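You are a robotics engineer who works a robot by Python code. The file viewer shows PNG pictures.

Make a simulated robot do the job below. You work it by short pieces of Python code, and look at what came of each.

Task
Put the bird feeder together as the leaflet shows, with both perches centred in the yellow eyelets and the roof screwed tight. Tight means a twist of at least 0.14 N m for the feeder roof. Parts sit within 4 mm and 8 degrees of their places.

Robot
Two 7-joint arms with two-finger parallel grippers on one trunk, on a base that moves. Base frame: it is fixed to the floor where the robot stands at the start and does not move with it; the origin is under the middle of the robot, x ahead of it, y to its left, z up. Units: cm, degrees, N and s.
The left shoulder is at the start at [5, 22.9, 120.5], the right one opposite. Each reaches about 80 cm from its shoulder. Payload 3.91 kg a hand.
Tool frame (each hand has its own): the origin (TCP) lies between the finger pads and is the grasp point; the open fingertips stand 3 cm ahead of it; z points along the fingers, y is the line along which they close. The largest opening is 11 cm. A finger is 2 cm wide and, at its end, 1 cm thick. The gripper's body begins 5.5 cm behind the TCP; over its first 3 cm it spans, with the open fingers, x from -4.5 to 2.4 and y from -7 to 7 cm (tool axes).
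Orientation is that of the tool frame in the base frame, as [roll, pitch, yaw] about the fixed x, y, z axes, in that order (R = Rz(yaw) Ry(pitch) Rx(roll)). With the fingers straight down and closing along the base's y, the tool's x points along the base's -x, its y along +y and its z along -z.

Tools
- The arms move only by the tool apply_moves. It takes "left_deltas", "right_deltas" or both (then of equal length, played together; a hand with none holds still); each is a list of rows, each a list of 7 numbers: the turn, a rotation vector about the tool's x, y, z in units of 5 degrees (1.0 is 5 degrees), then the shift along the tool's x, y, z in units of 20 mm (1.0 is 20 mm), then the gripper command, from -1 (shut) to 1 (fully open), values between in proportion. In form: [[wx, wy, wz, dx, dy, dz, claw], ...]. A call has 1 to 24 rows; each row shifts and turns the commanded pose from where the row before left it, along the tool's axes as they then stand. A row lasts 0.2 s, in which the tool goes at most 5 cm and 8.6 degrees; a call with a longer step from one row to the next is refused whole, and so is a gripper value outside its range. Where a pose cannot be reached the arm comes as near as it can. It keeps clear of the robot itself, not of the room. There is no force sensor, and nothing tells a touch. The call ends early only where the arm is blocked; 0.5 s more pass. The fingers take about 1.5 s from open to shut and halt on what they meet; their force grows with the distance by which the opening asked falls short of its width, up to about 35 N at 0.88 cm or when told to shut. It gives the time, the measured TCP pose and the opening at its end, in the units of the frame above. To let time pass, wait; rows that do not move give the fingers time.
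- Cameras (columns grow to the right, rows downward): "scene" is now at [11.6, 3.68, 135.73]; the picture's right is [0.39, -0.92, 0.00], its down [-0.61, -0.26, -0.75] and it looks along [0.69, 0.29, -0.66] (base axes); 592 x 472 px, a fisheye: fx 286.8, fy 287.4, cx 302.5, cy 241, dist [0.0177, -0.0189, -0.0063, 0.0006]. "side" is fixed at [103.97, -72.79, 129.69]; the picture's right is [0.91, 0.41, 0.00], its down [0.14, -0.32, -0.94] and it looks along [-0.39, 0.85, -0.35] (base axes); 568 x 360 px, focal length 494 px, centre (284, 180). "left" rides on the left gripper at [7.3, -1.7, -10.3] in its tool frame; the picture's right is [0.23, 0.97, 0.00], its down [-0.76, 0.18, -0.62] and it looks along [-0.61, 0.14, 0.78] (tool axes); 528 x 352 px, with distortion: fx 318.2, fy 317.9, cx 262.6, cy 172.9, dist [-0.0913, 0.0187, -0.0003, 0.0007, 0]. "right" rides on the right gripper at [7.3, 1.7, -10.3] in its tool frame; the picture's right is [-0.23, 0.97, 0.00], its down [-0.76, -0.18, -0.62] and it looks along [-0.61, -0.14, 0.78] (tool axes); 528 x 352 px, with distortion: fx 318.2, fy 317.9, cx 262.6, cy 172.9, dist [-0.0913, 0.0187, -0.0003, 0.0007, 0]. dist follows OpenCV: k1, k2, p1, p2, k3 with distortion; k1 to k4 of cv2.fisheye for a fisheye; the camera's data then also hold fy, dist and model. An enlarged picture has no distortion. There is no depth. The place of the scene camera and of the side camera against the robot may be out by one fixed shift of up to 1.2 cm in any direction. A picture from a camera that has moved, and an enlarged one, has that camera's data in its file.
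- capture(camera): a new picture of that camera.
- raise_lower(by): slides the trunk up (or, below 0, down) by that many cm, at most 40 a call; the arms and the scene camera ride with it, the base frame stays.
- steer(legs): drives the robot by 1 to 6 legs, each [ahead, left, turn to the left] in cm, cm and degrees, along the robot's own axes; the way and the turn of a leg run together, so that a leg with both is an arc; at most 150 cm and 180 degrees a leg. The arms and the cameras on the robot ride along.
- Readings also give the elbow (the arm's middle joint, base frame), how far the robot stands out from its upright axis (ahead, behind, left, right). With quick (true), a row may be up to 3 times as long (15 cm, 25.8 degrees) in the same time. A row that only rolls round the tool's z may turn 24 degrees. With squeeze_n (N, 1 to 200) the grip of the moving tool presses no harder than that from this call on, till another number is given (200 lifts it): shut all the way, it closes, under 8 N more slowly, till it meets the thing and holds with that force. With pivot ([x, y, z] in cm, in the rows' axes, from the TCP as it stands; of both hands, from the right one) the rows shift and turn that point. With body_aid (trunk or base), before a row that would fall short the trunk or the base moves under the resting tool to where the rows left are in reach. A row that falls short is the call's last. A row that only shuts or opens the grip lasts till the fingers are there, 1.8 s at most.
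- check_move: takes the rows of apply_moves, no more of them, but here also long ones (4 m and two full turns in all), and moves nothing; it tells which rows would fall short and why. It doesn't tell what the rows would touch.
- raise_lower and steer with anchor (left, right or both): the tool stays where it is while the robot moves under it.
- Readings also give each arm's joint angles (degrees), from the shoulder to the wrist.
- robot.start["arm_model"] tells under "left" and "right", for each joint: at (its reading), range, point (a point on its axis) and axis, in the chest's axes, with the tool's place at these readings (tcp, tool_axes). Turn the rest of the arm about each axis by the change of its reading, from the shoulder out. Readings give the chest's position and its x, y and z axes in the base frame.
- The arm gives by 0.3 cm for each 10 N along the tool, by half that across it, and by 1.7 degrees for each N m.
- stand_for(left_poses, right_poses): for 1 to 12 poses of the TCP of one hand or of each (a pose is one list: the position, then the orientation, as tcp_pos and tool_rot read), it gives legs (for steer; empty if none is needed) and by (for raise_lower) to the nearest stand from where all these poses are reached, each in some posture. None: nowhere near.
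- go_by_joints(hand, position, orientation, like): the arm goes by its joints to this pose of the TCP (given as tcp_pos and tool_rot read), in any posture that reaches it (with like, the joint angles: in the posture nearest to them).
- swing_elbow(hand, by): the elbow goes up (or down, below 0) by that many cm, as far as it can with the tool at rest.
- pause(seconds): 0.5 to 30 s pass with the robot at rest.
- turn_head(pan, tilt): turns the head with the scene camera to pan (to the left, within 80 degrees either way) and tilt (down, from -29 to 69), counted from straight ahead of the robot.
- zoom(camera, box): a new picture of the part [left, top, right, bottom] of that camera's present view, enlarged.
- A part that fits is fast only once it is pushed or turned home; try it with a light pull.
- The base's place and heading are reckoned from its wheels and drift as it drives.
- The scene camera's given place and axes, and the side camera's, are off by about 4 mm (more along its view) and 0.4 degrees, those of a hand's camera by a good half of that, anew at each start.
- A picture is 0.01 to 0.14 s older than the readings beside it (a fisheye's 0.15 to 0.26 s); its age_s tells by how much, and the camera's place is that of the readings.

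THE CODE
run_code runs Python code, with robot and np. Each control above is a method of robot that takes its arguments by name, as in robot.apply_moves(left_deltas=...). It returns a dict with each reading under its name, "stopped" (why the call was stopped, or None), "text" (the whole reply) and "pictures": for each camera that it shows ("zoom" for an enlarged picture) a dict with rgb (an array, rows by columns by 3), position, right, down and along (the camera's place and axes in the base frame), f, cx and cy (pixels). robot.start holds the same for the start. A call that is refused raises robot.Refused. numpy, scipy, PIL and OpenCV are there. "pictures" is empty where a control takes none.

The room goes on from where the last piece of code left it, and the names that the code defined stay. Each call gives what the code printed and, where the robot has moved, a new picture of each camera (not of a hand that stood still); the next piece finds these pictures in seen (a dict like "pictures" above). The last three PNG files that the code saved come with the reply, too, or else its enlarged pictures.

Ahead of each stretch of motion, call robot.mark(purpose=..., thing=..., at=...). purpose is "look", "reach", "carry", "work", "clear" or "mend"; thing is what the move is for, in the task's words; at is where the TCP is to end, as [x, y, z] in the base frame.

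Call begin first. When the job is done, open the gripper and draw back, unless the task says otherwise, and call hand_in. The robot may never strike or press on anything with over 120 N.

Request:
begin()

```text
The code runs in /workdir/runs/start0.
time_s: 0.0
left_tcp_pos: [37.74, 43.84, 110.32]
left_tool_rot: [-180.0, -0.1, 180.0]
left_opening: 10.99
left_joint angles: [-13.4, 106.7, 17.8, 106.0, 106.6, -89.0, 20.4]
left_elbow: [9.12, 52.63, 128.99]
right_tcp_pos: [41.64, -2.66, 112.36]
right_tool_rot: [-180.0, 0.0, 180.0]
right_opening: 10.99
right_joint angles: [99.7, 19.2, -81.8, 97.5, -79.2, 100.0, -100.2]
right_elbow: [34.43, -31.31, 125.86]
trunk travel left (down, up): [-42.5, 7.8]
robot x, y, heading: [0.15, -0.05, -0.1]
stands out: [46.1, 29.5, 59.1, 37.0]
chest position: [0.0, 0.05, 120.59]
chest axes: [[1.0, 0.0, 0.0], [0.0, 1.0, 0.0], [0.0, 0.0, 1.0]]
head pan, tilt: [23.0, 41.1]
at 0 s; pictures: scene, right, left, side
```

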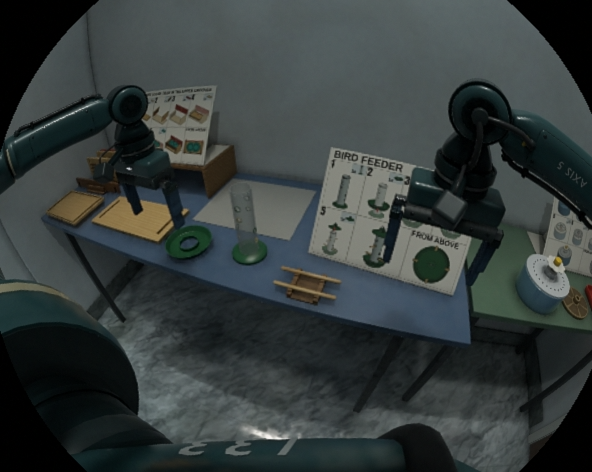

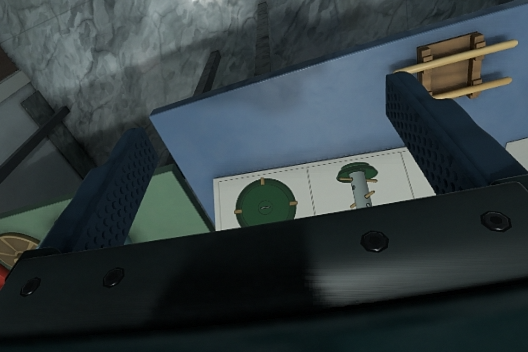

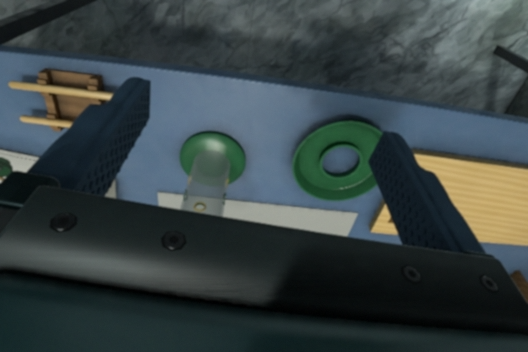

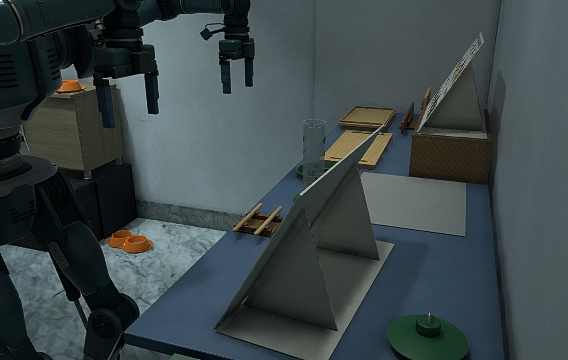

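```python
import numpy as np, cv2
from PIL import Image
print(robot.start.keys())
for k,v in robot.start.items():
    if k not in('pictures','text'): print(k,v)
for k,v in robot.start['pictures'].items():
    print(k,{a:b for a,b in v.items() if a!='rgb'})
z=robot.zoom(camera='scene',box=[300,135,480,300])
print({a:b for a,b in z['pictures']['zoom'].items() if a!='rgb'}, z['pictures']['zoom']['rgb'].shape)
z=robot.zoom(camera='scene',box=[155,165,285,275])
z=robot.zoom(camera='scene',box=[260,250,350,320])
```

```text
dict_keys(['stopped', 'text', 'time_s', 'left_tcp_pos', 'left_tool_rot', 'left_opening', 'left_joint angles', 'left_elbow', 'right_tcp_pos', 'right_tool_rot', 'right_opening', 'right_joint angles', 'right_elbow', 'trunk travel left (down, up)', 'robot x, y, heading', 'stands out', 'chest position', 'chest axes', 'head pan, tilt', 'pictures', 'arm_model'])
stopped None
time_s 0.0
left_tcp_pos [37.74, 43.84, 110.32]
left_tool_rot [-180.0, -0.1, 180.0]
left_opening 10.99
left_joint angles [-13.4, 106.7, 17.8, 106.0, 106.6, -89.0, 20.4]
left_elbow [9.12, 52.63, 128.99]
right_tcp_pos [41.64, -2.66, 112.36]
right_tool_rot [-180.0, 0.0, 180.0]
right_opening 10.99
right_joint angles [99.7, 19.2, -81.8, 97.5, -79.2, 100.0, -100.2]
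right_elbow [34.43, -31.31, 125.86]
trunk travel left (down, up) [-42.5, 7.8]
robot x, y, heading [0.15, -0.05, -0.1]
stands out [46.1, 29.5, 59.1, 37.0]
chest position [0.0, 0.05, 120.59]
chest axes [[1.0, 0.0, 0.0], [0.0, 1.0, 0.0], [0.0, 0.0, 1.0]]
head pan, tilt [23.0, 41.1]
arm_model {'left': {'at': [-13.43, 106.66, 17.76, 106.03, 106.56, -89.04, 20.44], 'range': [[-66.0, 170.0], [-23.0, 147.0], [-147.0, 147.0], [2.0, 144.0], [-164.0, 164.0], [-115.0, 115.0], [-172.0, 172.0]], 'point': [[5.0, 16.46, 0.0], [5.0, 22.9, 0.0], [5.62, 31.81, 2.59], [9.05, 52.42, 8.77], [18.73, 50.87, 9.18], [37.84, 43.76, 8.85], [37.85, 43.76, 3.35]], 'axis': [[0.0, -1.0, 0.0], [0.9727, 0.0, -0.2323], [-0.0666, -0.958, -0.2788], [0.0847, 0.273, -0.9583], [-0.9371, 0.3486, 0.0165], [-0.3487, -0.9373, -0.0004], [-0.0003, -0.0003, 1.0]], 'slides': [False, False, False, False, False, False, False], 'tcp': [37.85, 43.76, -10.15], 'tool_axes': [[-1.0, -0.0006, -0.0003], [-0.0006, 1.0, 0.0003], [0.0003, 0.0003, -1.0]]}, 'right': {'at': [99.74, 19.25, -81.78, 97.48, -79.25, 99.99, -100.15], 'range': [[-66.0, 170.0], [-23.0, 147.0], [-147.0, 147.0], [2.0, 144.0], [-164.0, 164.0], [-115.0, 115.0], [-172.0, 172.0]], 'point': [[5.0, -16.46, 0.0], [5.0, -22.9, 0.0], [13.65, -25.97, 1.48], [34.44, -31.25, 5.34], [38.03, -22.35, 7.37], [41.57, -2.58, 10.92], [41.57, -2.58, 5.42]], 'axis': [[0.0, -1.0, 0.0], [0.1691, 0.0, -0.9856], [0.9305, -0.3297, 0.1596], [-0.2138, -0.1349, 0.9675], [0.1737, 0.9694, 0.1736], [-0.9843, 0.1764, 0.0], [0.0, 0.0, -1.0]], 'slides': [False, False, False, False, False, False, False], 'tcp': [41.57, -2.58, -8.08], 'tool_axes': [[-1.0, 0.0001, 0.0], [0.0001, 1.0, 0.0], [0.0, 0.0, -1.0]]}}
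scene {'position': array([ 11.6 ,   3.68, 135.73]), 'right': array([ 0.39  , -0.9208,  0.    ]), 'down': array([-0.6057, -0.2566, -0.7532]), 'along': array([ 0.6935,  0.2937, -0.6578]), 'f': 286.8, 'cx': 302.5, 'cy': 241.0, 'fy': 287.4, 'dist': array([ 0.0177, -0.0189, -0.0063,  0.0006]), 'model': 'fisheye', 'age_s': 0.217}
right {'position': array([ 34.25,  -0.83, 122.79]), 'right': array([2.261e-01, 9.741e-01, 9.000e-04]), 'down': array([ 0.762 , -0.1775,  0.6227]), 'along': array([ 0.6068, -0.1401, -0.7824]), 'f': 318.2, 'cx': 262.6, 'cy': 172.9, 'fy': 317.9, 'dist': array([-0.0913,  0.0187, -0.0003,  0.0007,  0.    ]), 'model': 'radial', 'age_s': 0.013}
left {'position': array([ 30.38,  42.11, 120.62]), 'right': array([-2.276e-01,  9.737e-01,  7.000e-04]), 'down': array([0.7612, 0.1775, 0.6238]), 'along': array([ 0.6074,  0.1426, -0.7815]), 'f': 318.2, 'cx': 262.6, 'cy': 172.9, 'fy': 317.9, 'dist': array([-0.0913,  0.0187, -0.0003,  0.0007,  0.    ]), 'model': 'radial', 'age_s': 0.016}
side {'position': array([103.97, -72.79, 129.69]), 'right': array([0.9101, 0.4144, 0.    ]), 'down': array([ 0.1435, -0.3151, -0.9382]), 'along': array([-0.3888,  0.8538, -0.3462]), 'f': 494.5, 'cx': 284.0, 'cy': 180.0, 'age_s': 0.017}
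{'position': array([ 11.6 ,   3.68, 135.73]), 'right': array([ 0.39  , -0.9208,  0.    ]), 'down': array([-0.6057, -0.2566, -0.7532]), 'along': array([ 0.6935,  0.2937, -0.6578]), 'f': 779.2, 'cx': 7.0, 'cy': 376.8, 'age_s': 0.217} (592, 592, 3)
at 0 s; pictures: 002_zoom.png, 003_zoom.png, 004_zoom.png
```

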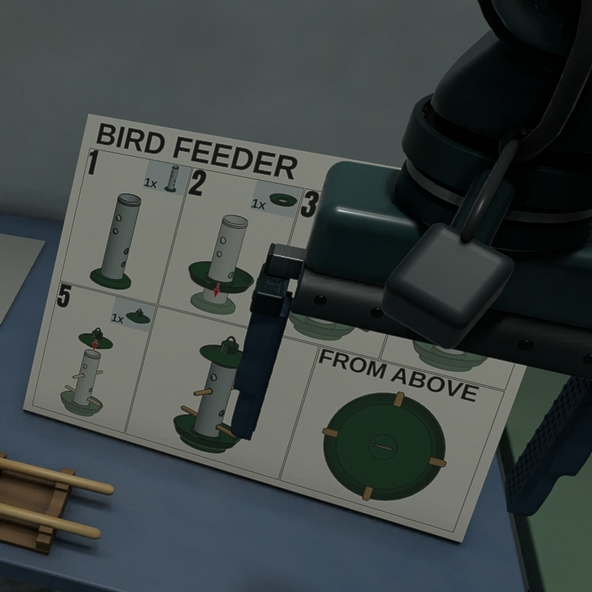

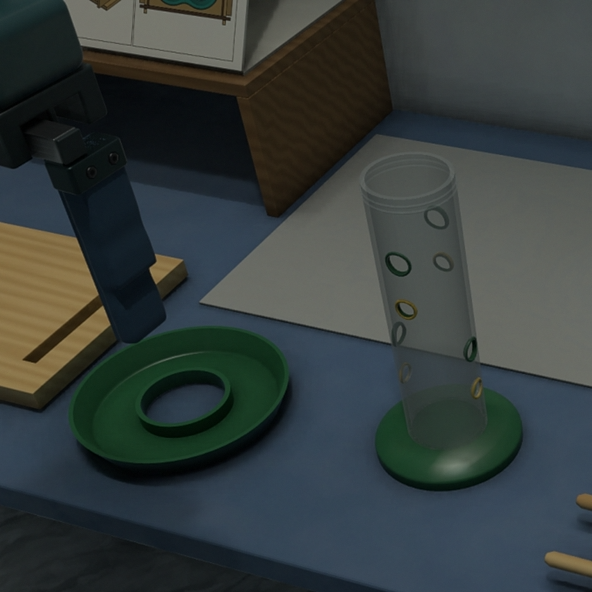

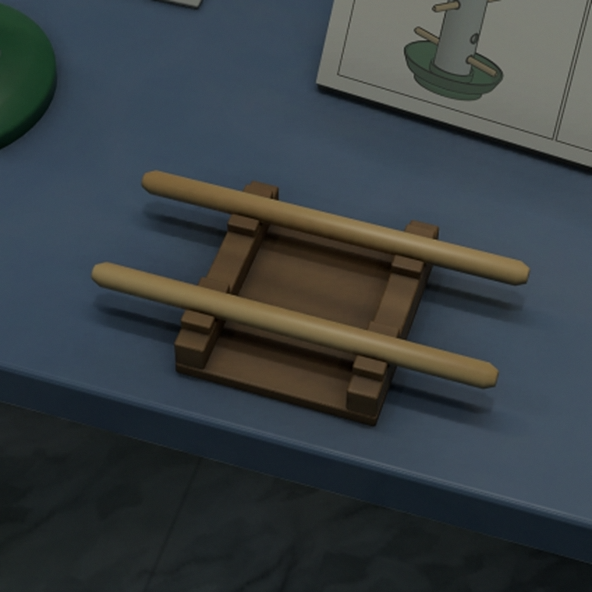

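```python
Z={}
def zoom(cam,box,name=None):
    z=robot.zoom(camera=cam,box=box)['pictures']['zoom']
    if name: Z[name]=z
    return z
zoom('scene',[315,150,405,215],'l1')
zoom('scene',[305,200,405,275],'l2')
zoom('side',[370,290,480,360],'roof_side')
```

```text
at 0 s; pictures: 005_zoom.png, 006_zoom.png, 007_zoom.png
```

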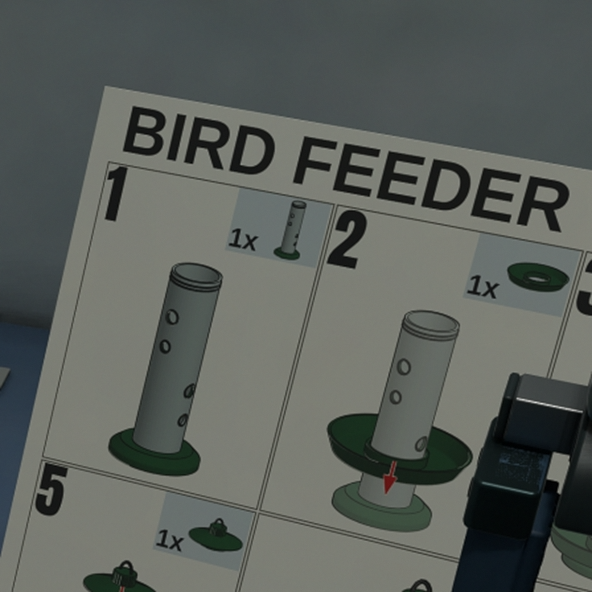

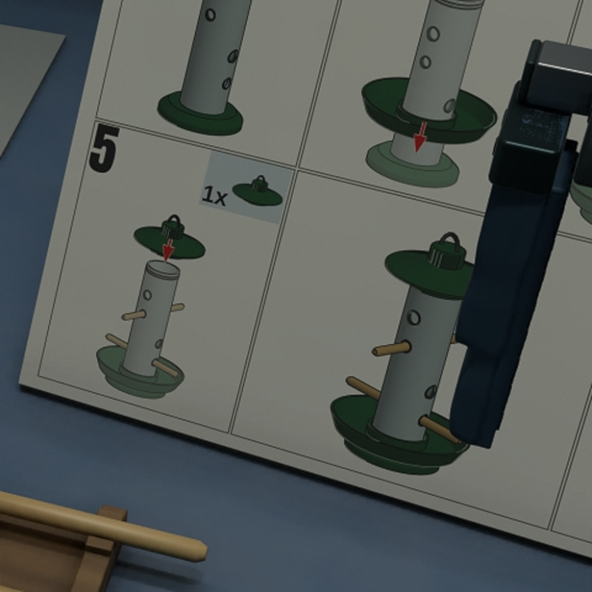

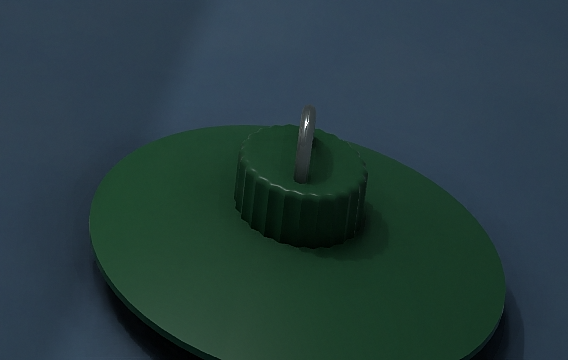

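```python
zoom('scene',[205,175,295,270],'tube_scene')
zoom('side',[270,110,360,200],'tube_side')
zoom('right',[200,140,440,250],'leaf_right')
```

```text
at 0 s; pictures: 008_zoom.png, 009_zoom.png, 010_zoom.png
```

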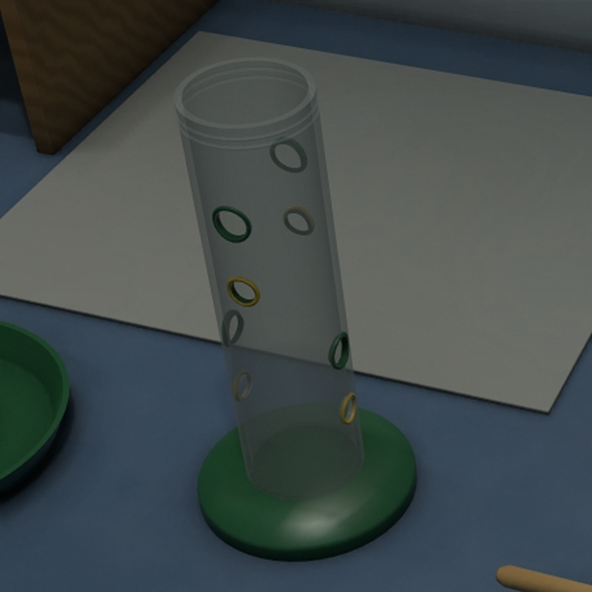

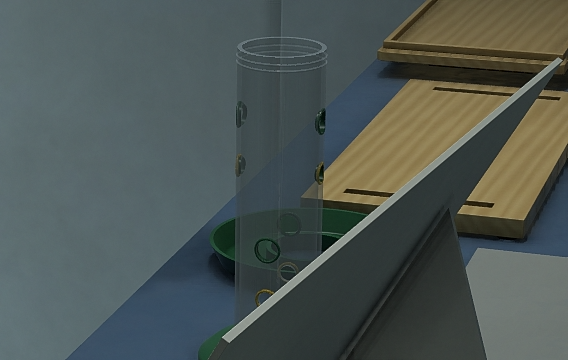

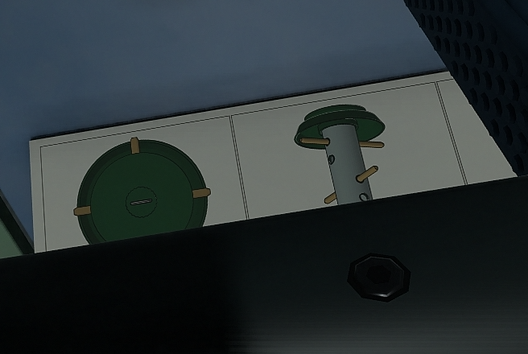

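```python
from scipy.spatial.transform import Rotation as Rot
from scipy.optimize import least_squares
def ray(p,u,v):
    f=p['f']; fy=p.get('fy',f)
    x=(u-p['cx'])/f; y=(v-p['cy'])/fy
    m=p.get('model')
    if m=='fisheye':
        pts=cv2.fisheye.undistortPoints(np.array([[[x,y]]],float),np.eye(3),np.array(p['dist'],float)); x,y=pts[0,0]
    elif m=='radial':
        pts=cv2.undistortPoints(np.array([[[x,y]]],float),np.eye(3),np.array(p['dist'],float)); x,y=pts[0,0]
    d=np.array(p['right'])*x+np.array(p['down'])*y+np.array(p['along'])
    return np.array(p['position'],float),d/np.linalg.norm(d)
def proj(p,X):
    X=np.atleast_2d(np.array(X,float))-np.array(p['position'])
    c=np.stack([X@np.array(p['right']),X@np.array(p['down']),X@np.array(p['along'])],1)
    f=p['f']; fy=p.get('fy',f); m=p.get('model')
    x=c[:,0]/c[:,2]; y=c[:,1]/c[:,2]
    if m=='fisheye':
        r=np.hypot(c[:,0],c[:,1]); th=np.arctan2(r,c[:,2]); k=p['dist']
        td=th*(1+k[0]*th**2+k[1]*th**4+k[2]*th**6+k[3]*th**8)
        x=td*c[:,0]/np.maximum(r,1e-9); y=td*c[:,1]/np.maximum(r,1e-9)
    elif m=='radial':
        k=p['dist']; r2=x*x+y*y; s=1+k[0]*r2+k[1]*r2**2+k[4]*r2**3
        x,y=x*s+2*k[2]*x*y+k[3]*(r2+2*x*x), y*s+k[2]*(r2+2*y*y)+2*k[3]*x*y
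    return np.stack([x*f+p['cx'],y*fy+p['cy']],1)
def tri(obs):
    A=np.zeros((3,3));b=np.zeros(3);rs=[ray(*o) for o in obs]
    for o,d in rs:
        M=np.eye(3)-np.outer(d,d);A+=M;b+=M@o
    X=np.linalg.solve(A,b)
    return X.round(2),[round(float(np.linalg.norm(np.cross(X-o,d))),2) for o,d in rs]
def onz(p,u,v,z):
    o,d=ray(p,u,v); return (o+d*(z-o[2])/d[2]).round(2)
def save(name,p,scale=1,gain=1.0,gamma=1.0):
    im=p['rgb'] if isinstance(p,dict) else p
    im=np.clip(255*((im/255.)**gamma)*gain,0,255).astype(np.uint8)
    if scale!=1: im=cv2.resize(im,None,fx=scale,fy=scale,interpolation=cv2.INTER_CUBIC)
    Image.fromarray(im).save(name)
zoom('left',[160,115,270,225],'tube_left')
zoom('left',[280,105,400,215],'ring_left')
zoom('right',[380,10,528,120],'rack_right')
print(tri([(Z['tube_scene'],247,94),(Z['tube_side'],282,47)]))
print('upper yellow near',tri([(Z['tube_scene'],244,291),(Z['tube_side'],240,165)]))
print('upper yellow far',tri([(Z['tube_scene'],299,220),(Z['tube_side'],320,172)]))
print('upper green near',tri([(Z['tube_scene'],232,224),(Z['tube_side'],241,114)]))
print('upper green far',tri([(Z['tube_scene'],289,156),(Z['tube_side'],321,122)]))
print('lower green right',tri([(Z['tube_scene'],339,350),(Z['tube_side'],267,251)]))
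print('lower green left',tri([(Z['tube_scene'],232,327),(Z['tube_side'],289,223)]))
print('lower yellow right',tri([(Z['tube_scene'],348,408),(Z['tube_side'],266,299)]))
print('lower yellow left',tri([(Z['tube_scene'],242,385),(Z['tube_side'],289,271)]))
```

```text
(array([ 60.66,  40.82, 100.52]), [0.05, 0.05])
upper yellow near (array([58.02, 40.64, 92.53]), [0.06, 0.06])
upper yellow far (array([63.32, 41.16, 92.61]), [0.08, 0.08])
upper green near (array([58.04, 40.64, 95.93]), [0.06, 0.06])
upper green far (array([63.3 , 41.15, 95.92]), [0.1, 0.1])
lower green right (array([60.93, 38.33, 87.85]), [0.11, 0.11])
lower green left (array([60.39, 43.56, 88.01]), [0.05, 0.05])
lower yellow right (array([60.91, 38.28, 84.54]), [0.05, 0.05])
lower yellow left (array([60.41, 43.65, 84.58]), [0.02, 0.02])
at 0 s; pictures: 011_zoom.png, 012_zoom.png, 013_zoom.png
```

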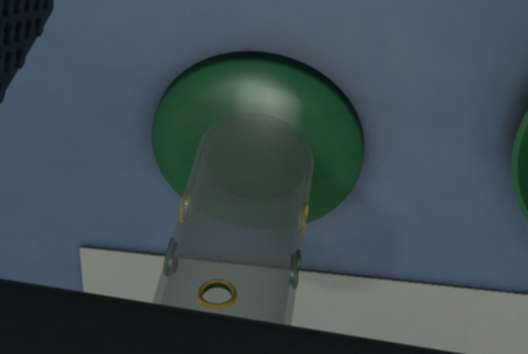

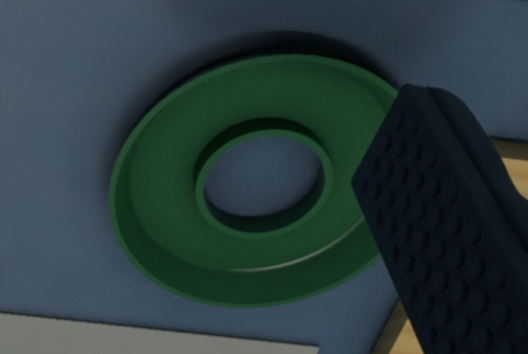

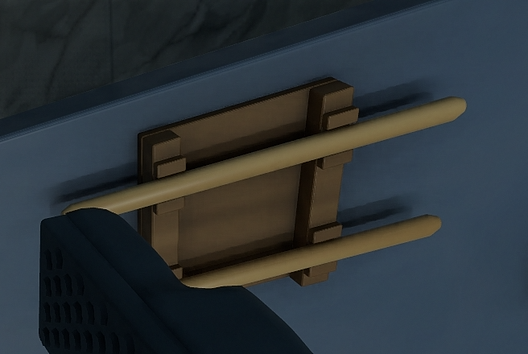

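```python
import glob
def lastzoom(): return None
zs=zoom('scene',[155,205,225,275],'ring_scene')
zl=zoom('left',[280,105,400,215],'ring_left')
zr=zoom('right',[380,10,528,120],'rack_right')
zs2=zoom('scene',[260,250,350,320],'rack_scene')
zsd=zoom('side',[220,190,300,250],'rack_side')
zl2=zoom('left',[0,50,140,150],'rack_left')
save('a.png',zs,1.5,gamma=0.6); save('b.png',zsd,1.5,gamma=0.6); save('c.png',zl2,1.5,gamma=0.7)
```

```text
at 0 s; pictures: a.png, b.png, c.png
```

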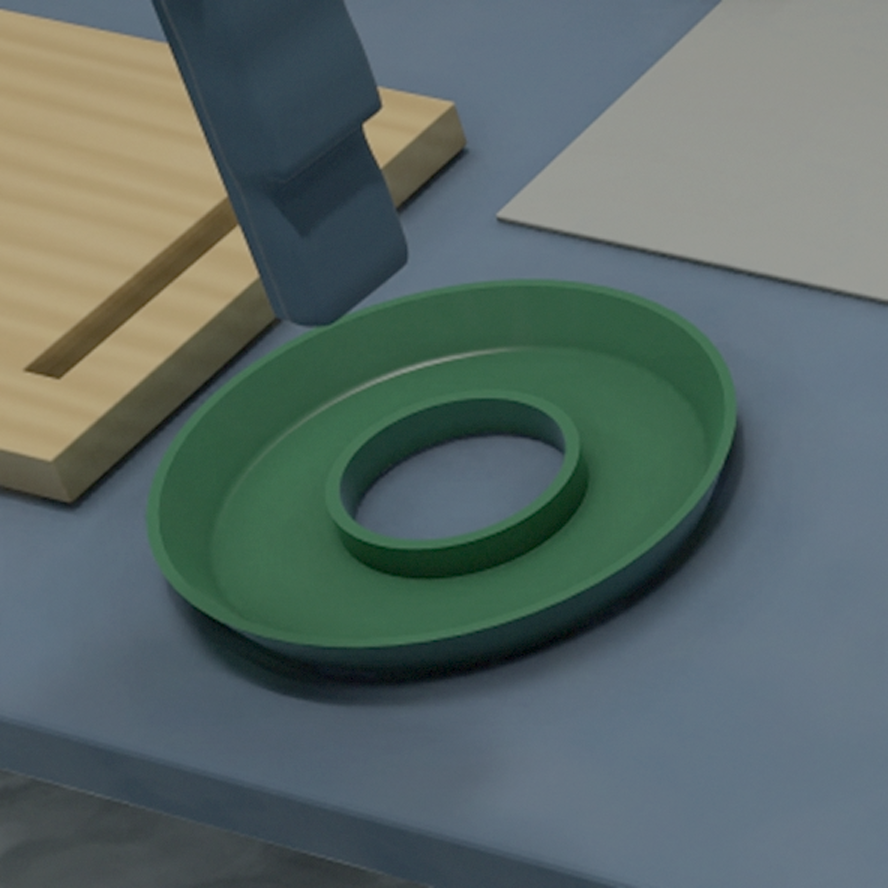

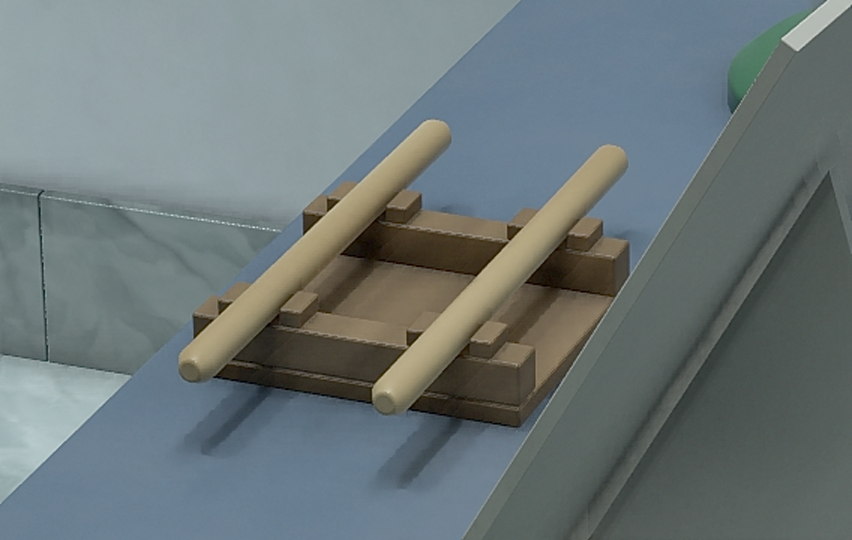

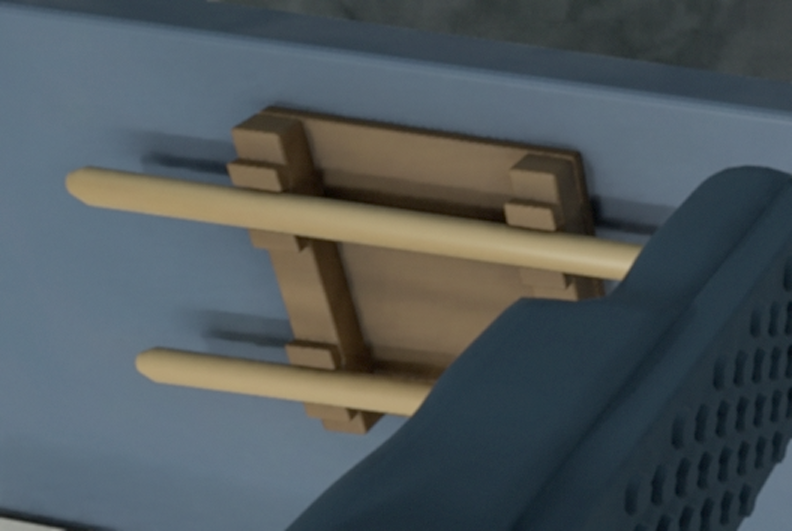

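```python
RS,RSD,RR,RL=Z['rack_scene'],Z['rack_side'],Z['rack_right'],Z['rack_left']
print('near R end',tri([(RS,495,375),(RSD,190/1.5,370/1.5),(RR,65,209),(RL,68/1.5,183/1.5)]))
print('near R end hands',tri([(RR,65,209),(RL,68/1.5,183/1.5)]))
print('near R end fixed',tri([(RS,495,375),(RSD,190/1.5,370/1.5)]))
print('far R end',tri([(RS,527,273),(RSD,385/1.5,401/1.5),(RL,138/1.5,362/1.5)]))
print('near L end',tri([(RS,95,273),(RSD,439/1.5,130/1.5),(RR,464,104)]))
print('far L end',tri([(RS,144,181),(RSD,615/1.5,155/1.5),(RR,440,222)]))
print('rack corner near-right bottom', tri([(RS,376,424),(RL,268/1.5,105/1.5)]))
print('sheet corner', tri([(Z['ring_scene'],497/1.5,218/1.5),(Z['ring_left'],319,347)]))
def fitcircle(obs,x0,fixz=None):
    # obs list of (pic, pts); horizontal circle
    rs=[ray(p,u,v) for p,pts in obs for u,v in pts]
    def res(q):
        z=q[2] if fixz is None else fixz
        return [np.hypot(*((o+d*(z-o[2])/d[2])[:2]-q[:2]))-q[3] for o,d in rs]+[0 if fixz is None else q[2]-fixz]
    s=least_squares(res,x0); return s.x.round(2),np.round(np.std(s.fun),3)
sc=lambda pts,k:[(u/k,v/k) for u,v in pts]
rim_s=sc([(147,520),(190,415),(400,298),(530,279),(660,302),(738,410),(700,505),(550,607),(350,646),(220,622)],1.5)
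rim_l=[(108,190),(135,115),(210,68),(290,54),(370,71),(250,307),(160,281),(330,291)]
print('tray rim',fitcircle([(Z['ring_scene'],rim_s),(Z['ring_left'],rim_l)],[55,57,80,7]))
in_s=sc([(325,495),(360,435),(470,391),(550,400),(580,445),(540,510),(420,549),(345,532)],1.5)
in_l=[(195,190),(215,150),(275,129),(320,145),(333,178),(305,222),(252,237),(208,222)]
print('tray collar outer',fitcircle([(Z['ring_scene'],in_s),(Z['ring_left'],in_l)],[55,57,80,3]))
in_s=sc([(339,497),(370,440),(470,399),(540,405),(565,447),(530,505),(420,539),(355,525)],1.5)
in_l=[(203,190),(221,154),(275,135),(314,150),(325,178),(300,216),(252,230),(214,217)]
print('tray collar inner',fitcircle([(Z['ring_scene'],in_s),(Z['ring_left'],in_l)],[55,57,80,3]))
top_s=[(175,103),(200,72),(255,58),(300,67),(319,92),(295,122),(240,136),(195,128)]
top_d=[(237,47),(282,37),(327,47),(282,57)]
print('tube top',fitcircle([(Z['tube_scene'],top_s),(Z['tube_side'],top_d)],[60,41,100,3]))
base_s=[(198,487),(215,440),(417,470),(400,430),(380,525),(300,552),(230,535)]
base_l=[(152,132),(180,80),(250,57),(320,76),(364,148),(345,195),(170,182),(260,229)]
print('tube base',fitcircle([(Z['tube_scene'],base_s),(Z['tube_left'],base_l)],[60,41,79,5]))
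```

```text
near R end (array([53.16, 12.57, 81.55]), [0.16, 0.39, 0.34, 0.39])
near R end hands (array([53.06, 12.75, 82.18]), [0.13, 0.13])
near R end fixed (array([53.03, 12.54, 81.29]), [0.14, 0.14])
far R end (array([58.4 , 12.81, 81.5 ]), [0.25, 0.26, 0.39])
near L end (array([51.89, 28.65, 81.47]), [0.28, 0.41, 0.69])
far L end (array([57.1 , 29.04, 81.52]), [0.32, 0.43, 0.74])
rack corner near-right bottom (array([51.17, 16.37, 79.17]), [0.23, 0.23])
sheet corner (array([68.21, 69.79, 78.18]), [0.47, 0.47])
tray rim (array([57.22, 61.72, 79.69,  7.95]), np.float64(0.303))
tray collar outer (array([57.26, 61.73, 79.06,  3.47]), np.float64(0.264))
tray collar inner (array([57.17, 61.65, 79.15,  3.07]), np.float64(0.245))
tube top (array([ 60.65,  40.81, 100.49,   2.87]), np.float64(0.109))
tube base (array([61.49, 41.31, 79.36,  5.36]), np.float64(0.262))
at 0 s; pictures: none, as the robot has not moved
```

```python
st=robot.start
def toolR(rot): return Rot.from_euler('xyz',rot,degrees=True).as_matrix()
def finger_pts(pos,rot,op):
    R=toolR(rot); out=[]
    for s in(-1,1):
        for x in(-1,1):
            for t in(0,1):
                out.append(np.array(pos)+R@np.array([x,s*(op/2+t),3]))
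    return np.array(out)
def overlay(name,p,pts,scale=1.5,gamma=0.6,col=(255,0,0),r=2):
    im=np.clip(255*((p['rgb']/255.)**gamma),0,255).astype(np.uint8)
    im=cv2.resize(im,None,fx=scale,fy=scale,interpolation=cv2.INTER_CUBIC)
    for u,v in proj(p,pts):
        if abs(u)<1e4 and abs(v)<1e4:
            cv2.circle(im,(int(round((u+.5)*scale-.5)),int(round((v+.5)*scale-.5))),r,col,-1)
    Image.fromarray(im).save(name)
FL=finger_pts(st['left_tcp_pos'],st['left_tool_rot'],11); FR=finger_pts(st['right_tcp_pos'],st['right_tool_rot'],11)
a=zoom('scene',[115,165,205,255],'fl_scene'); b=zoom('scene',[375,185,505,300],'fr_scene'); c=zoom('side',[85,30,275,150],'f_side')
overlay('a.png',a,FL);overlay('b.png',b,FR);overlay('c.png',c,np.vstack([FL,FR]),2)
```

```text
at 0 s; pictures: a.png, b.png, c.png
```

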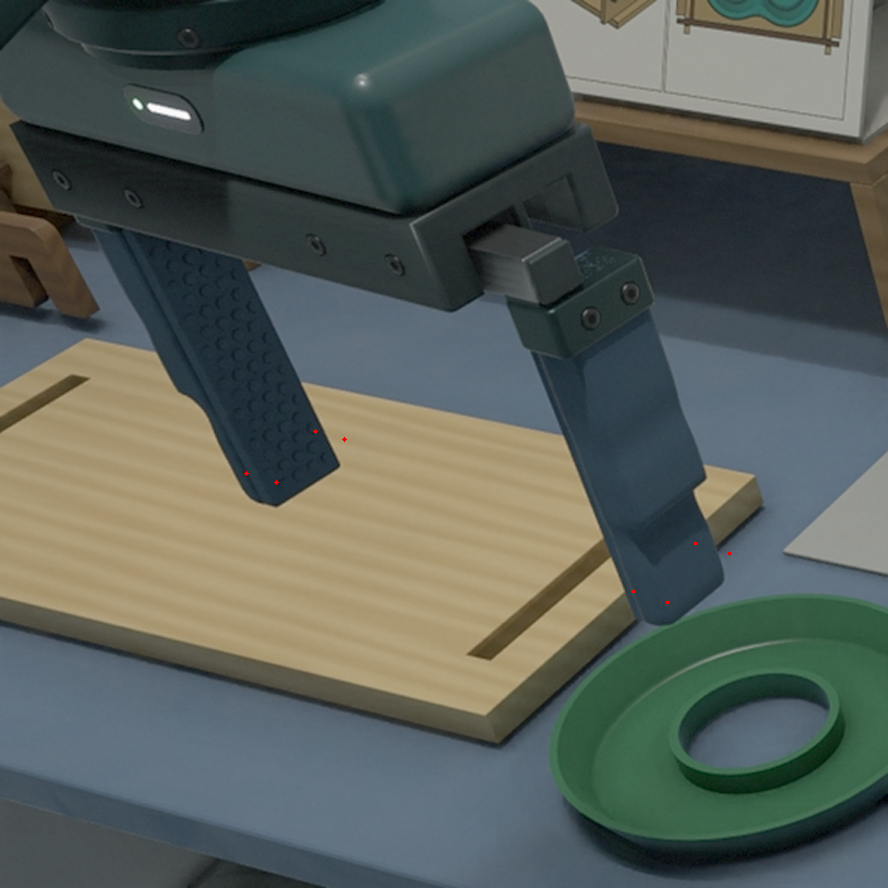

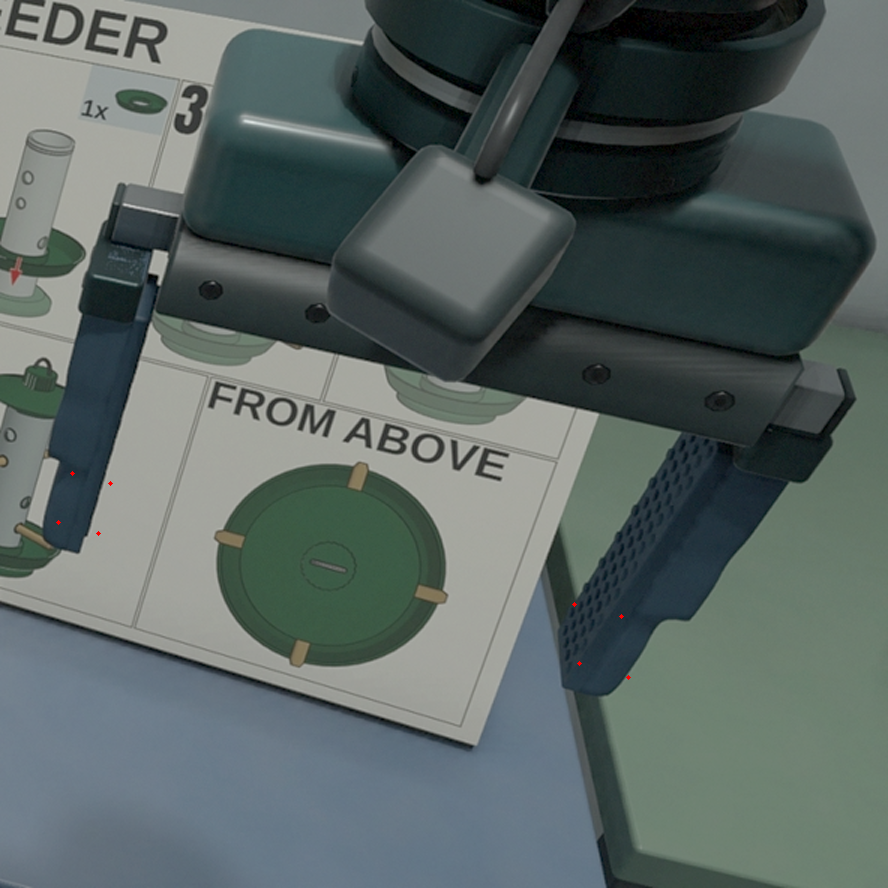

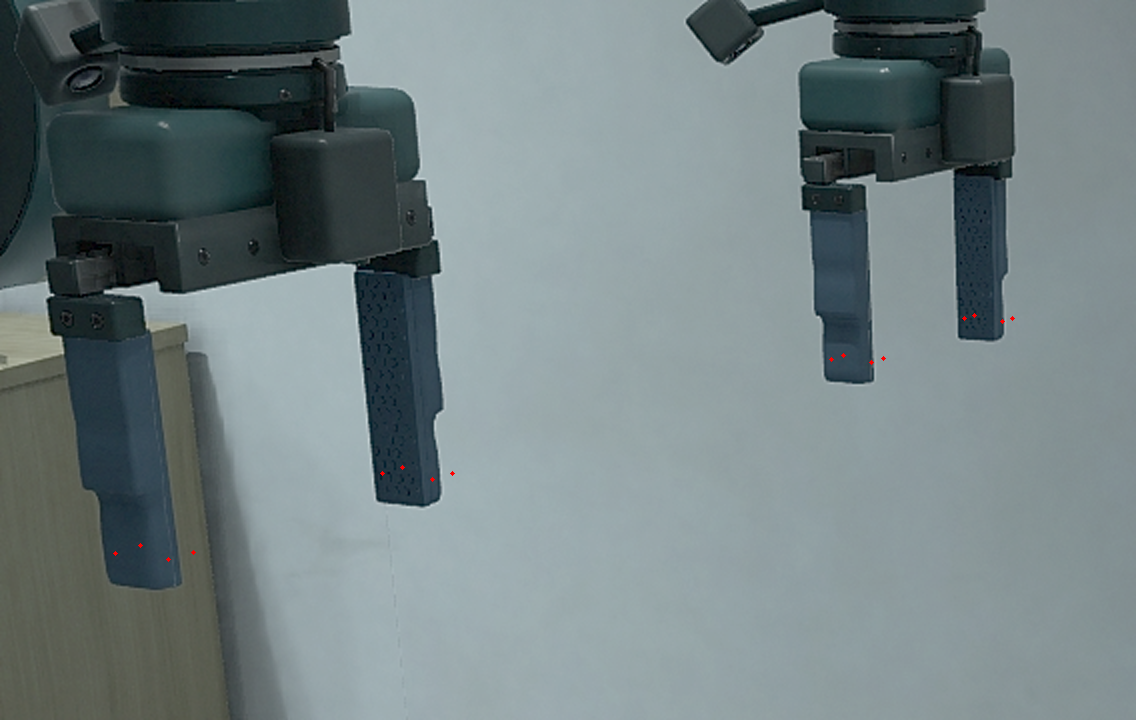

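```python
P0=robot.start['pictures']
overlay('a.png',P0['right'],FR,2,0.6); overlay('b.png',P0['left'],FL,2,0.6); save('c.png',P0['side'],2,gamma=0.6)
```

```text
at 0 s; pictures: a.png, b.png, c.png
```

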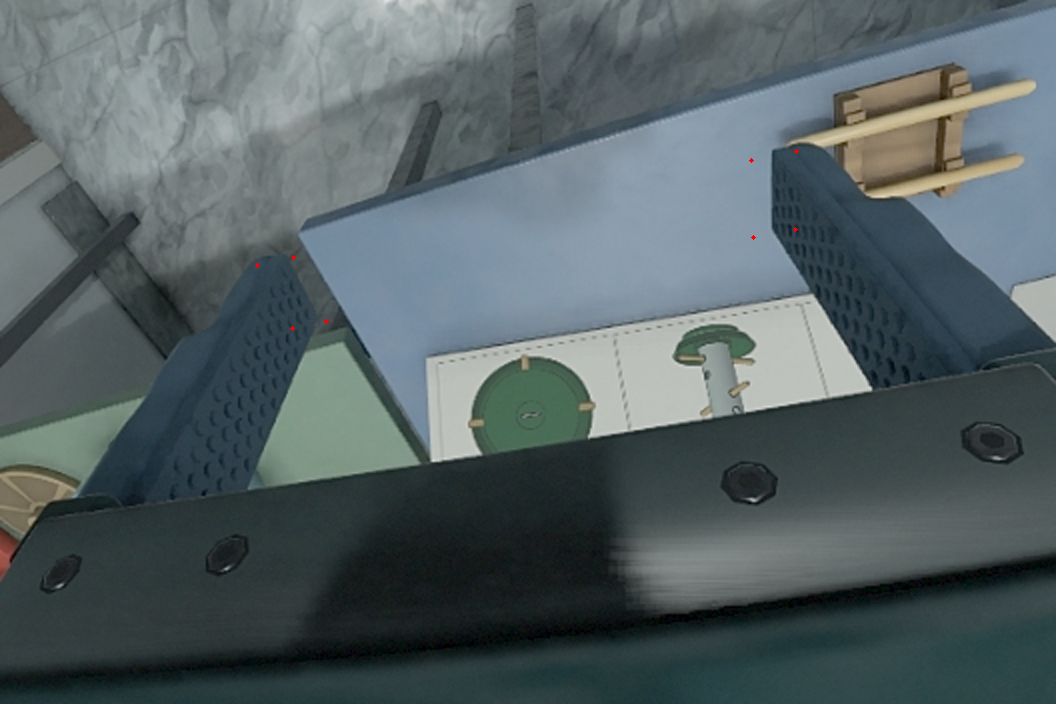

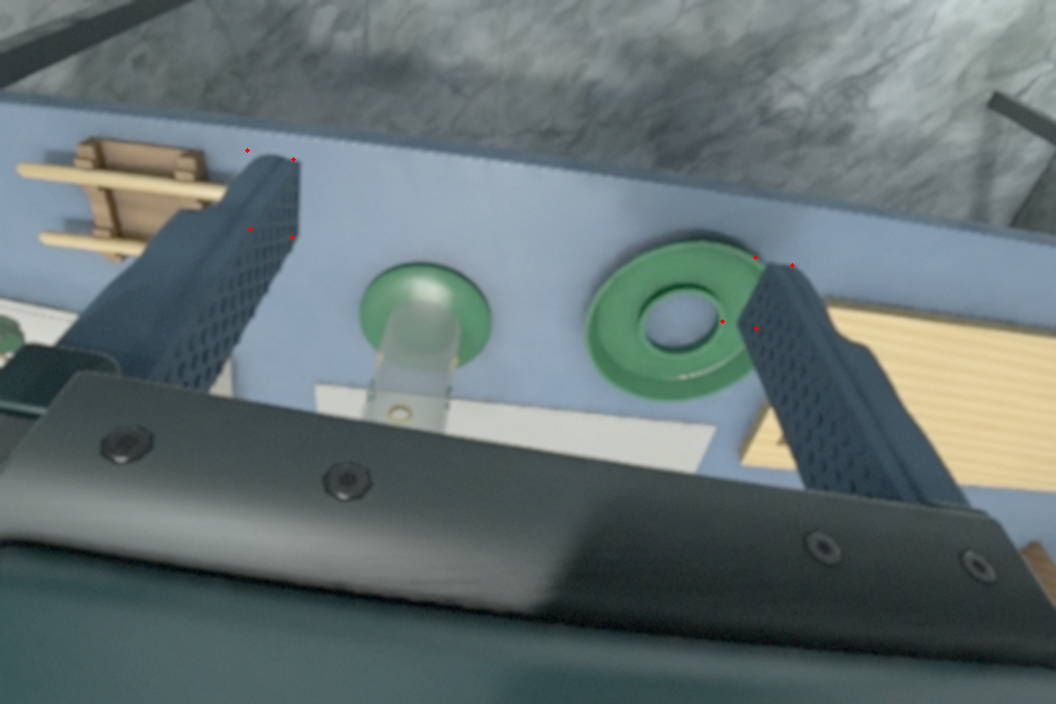

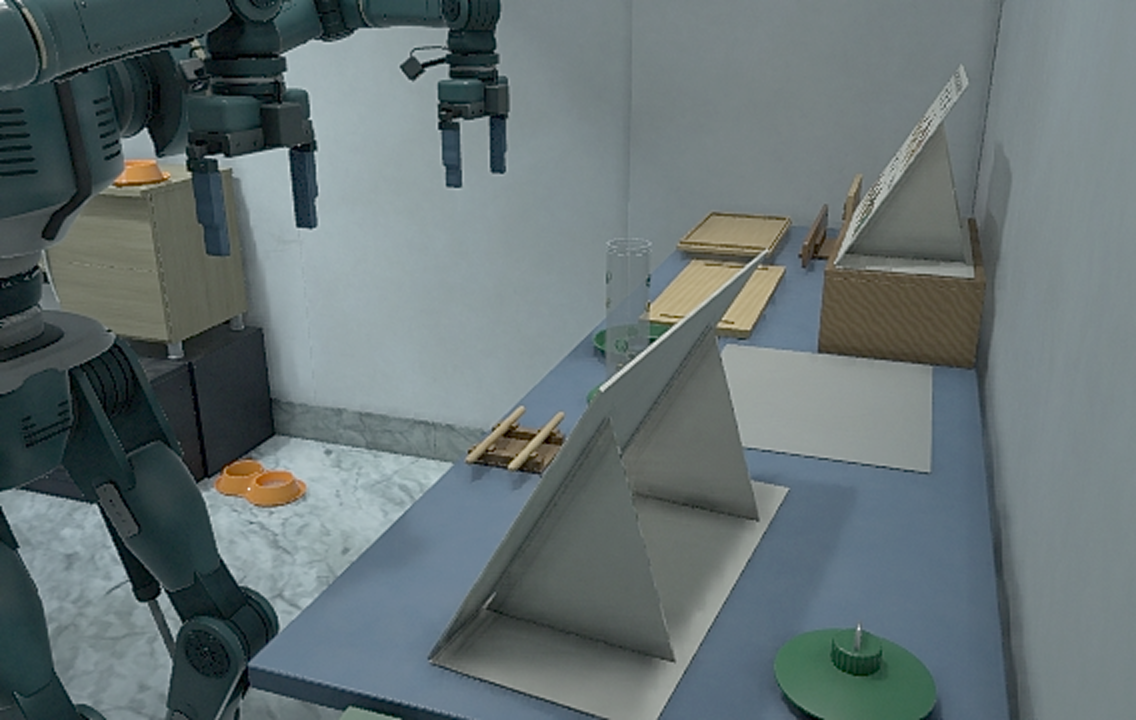

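```python
save('d.png',P0['scene'],2,gamma=0.6)
a=zoom('side',[0,100,240,360],'body_side'); save('e.png',a,2,gamma=0.5)
a=zoom('side',[200,110,420,360],'leaf_side'); save('f.png',a,2,gamma=0.6)
```

```text
at 0 s; pictures: d.png, e.png, f.png
```

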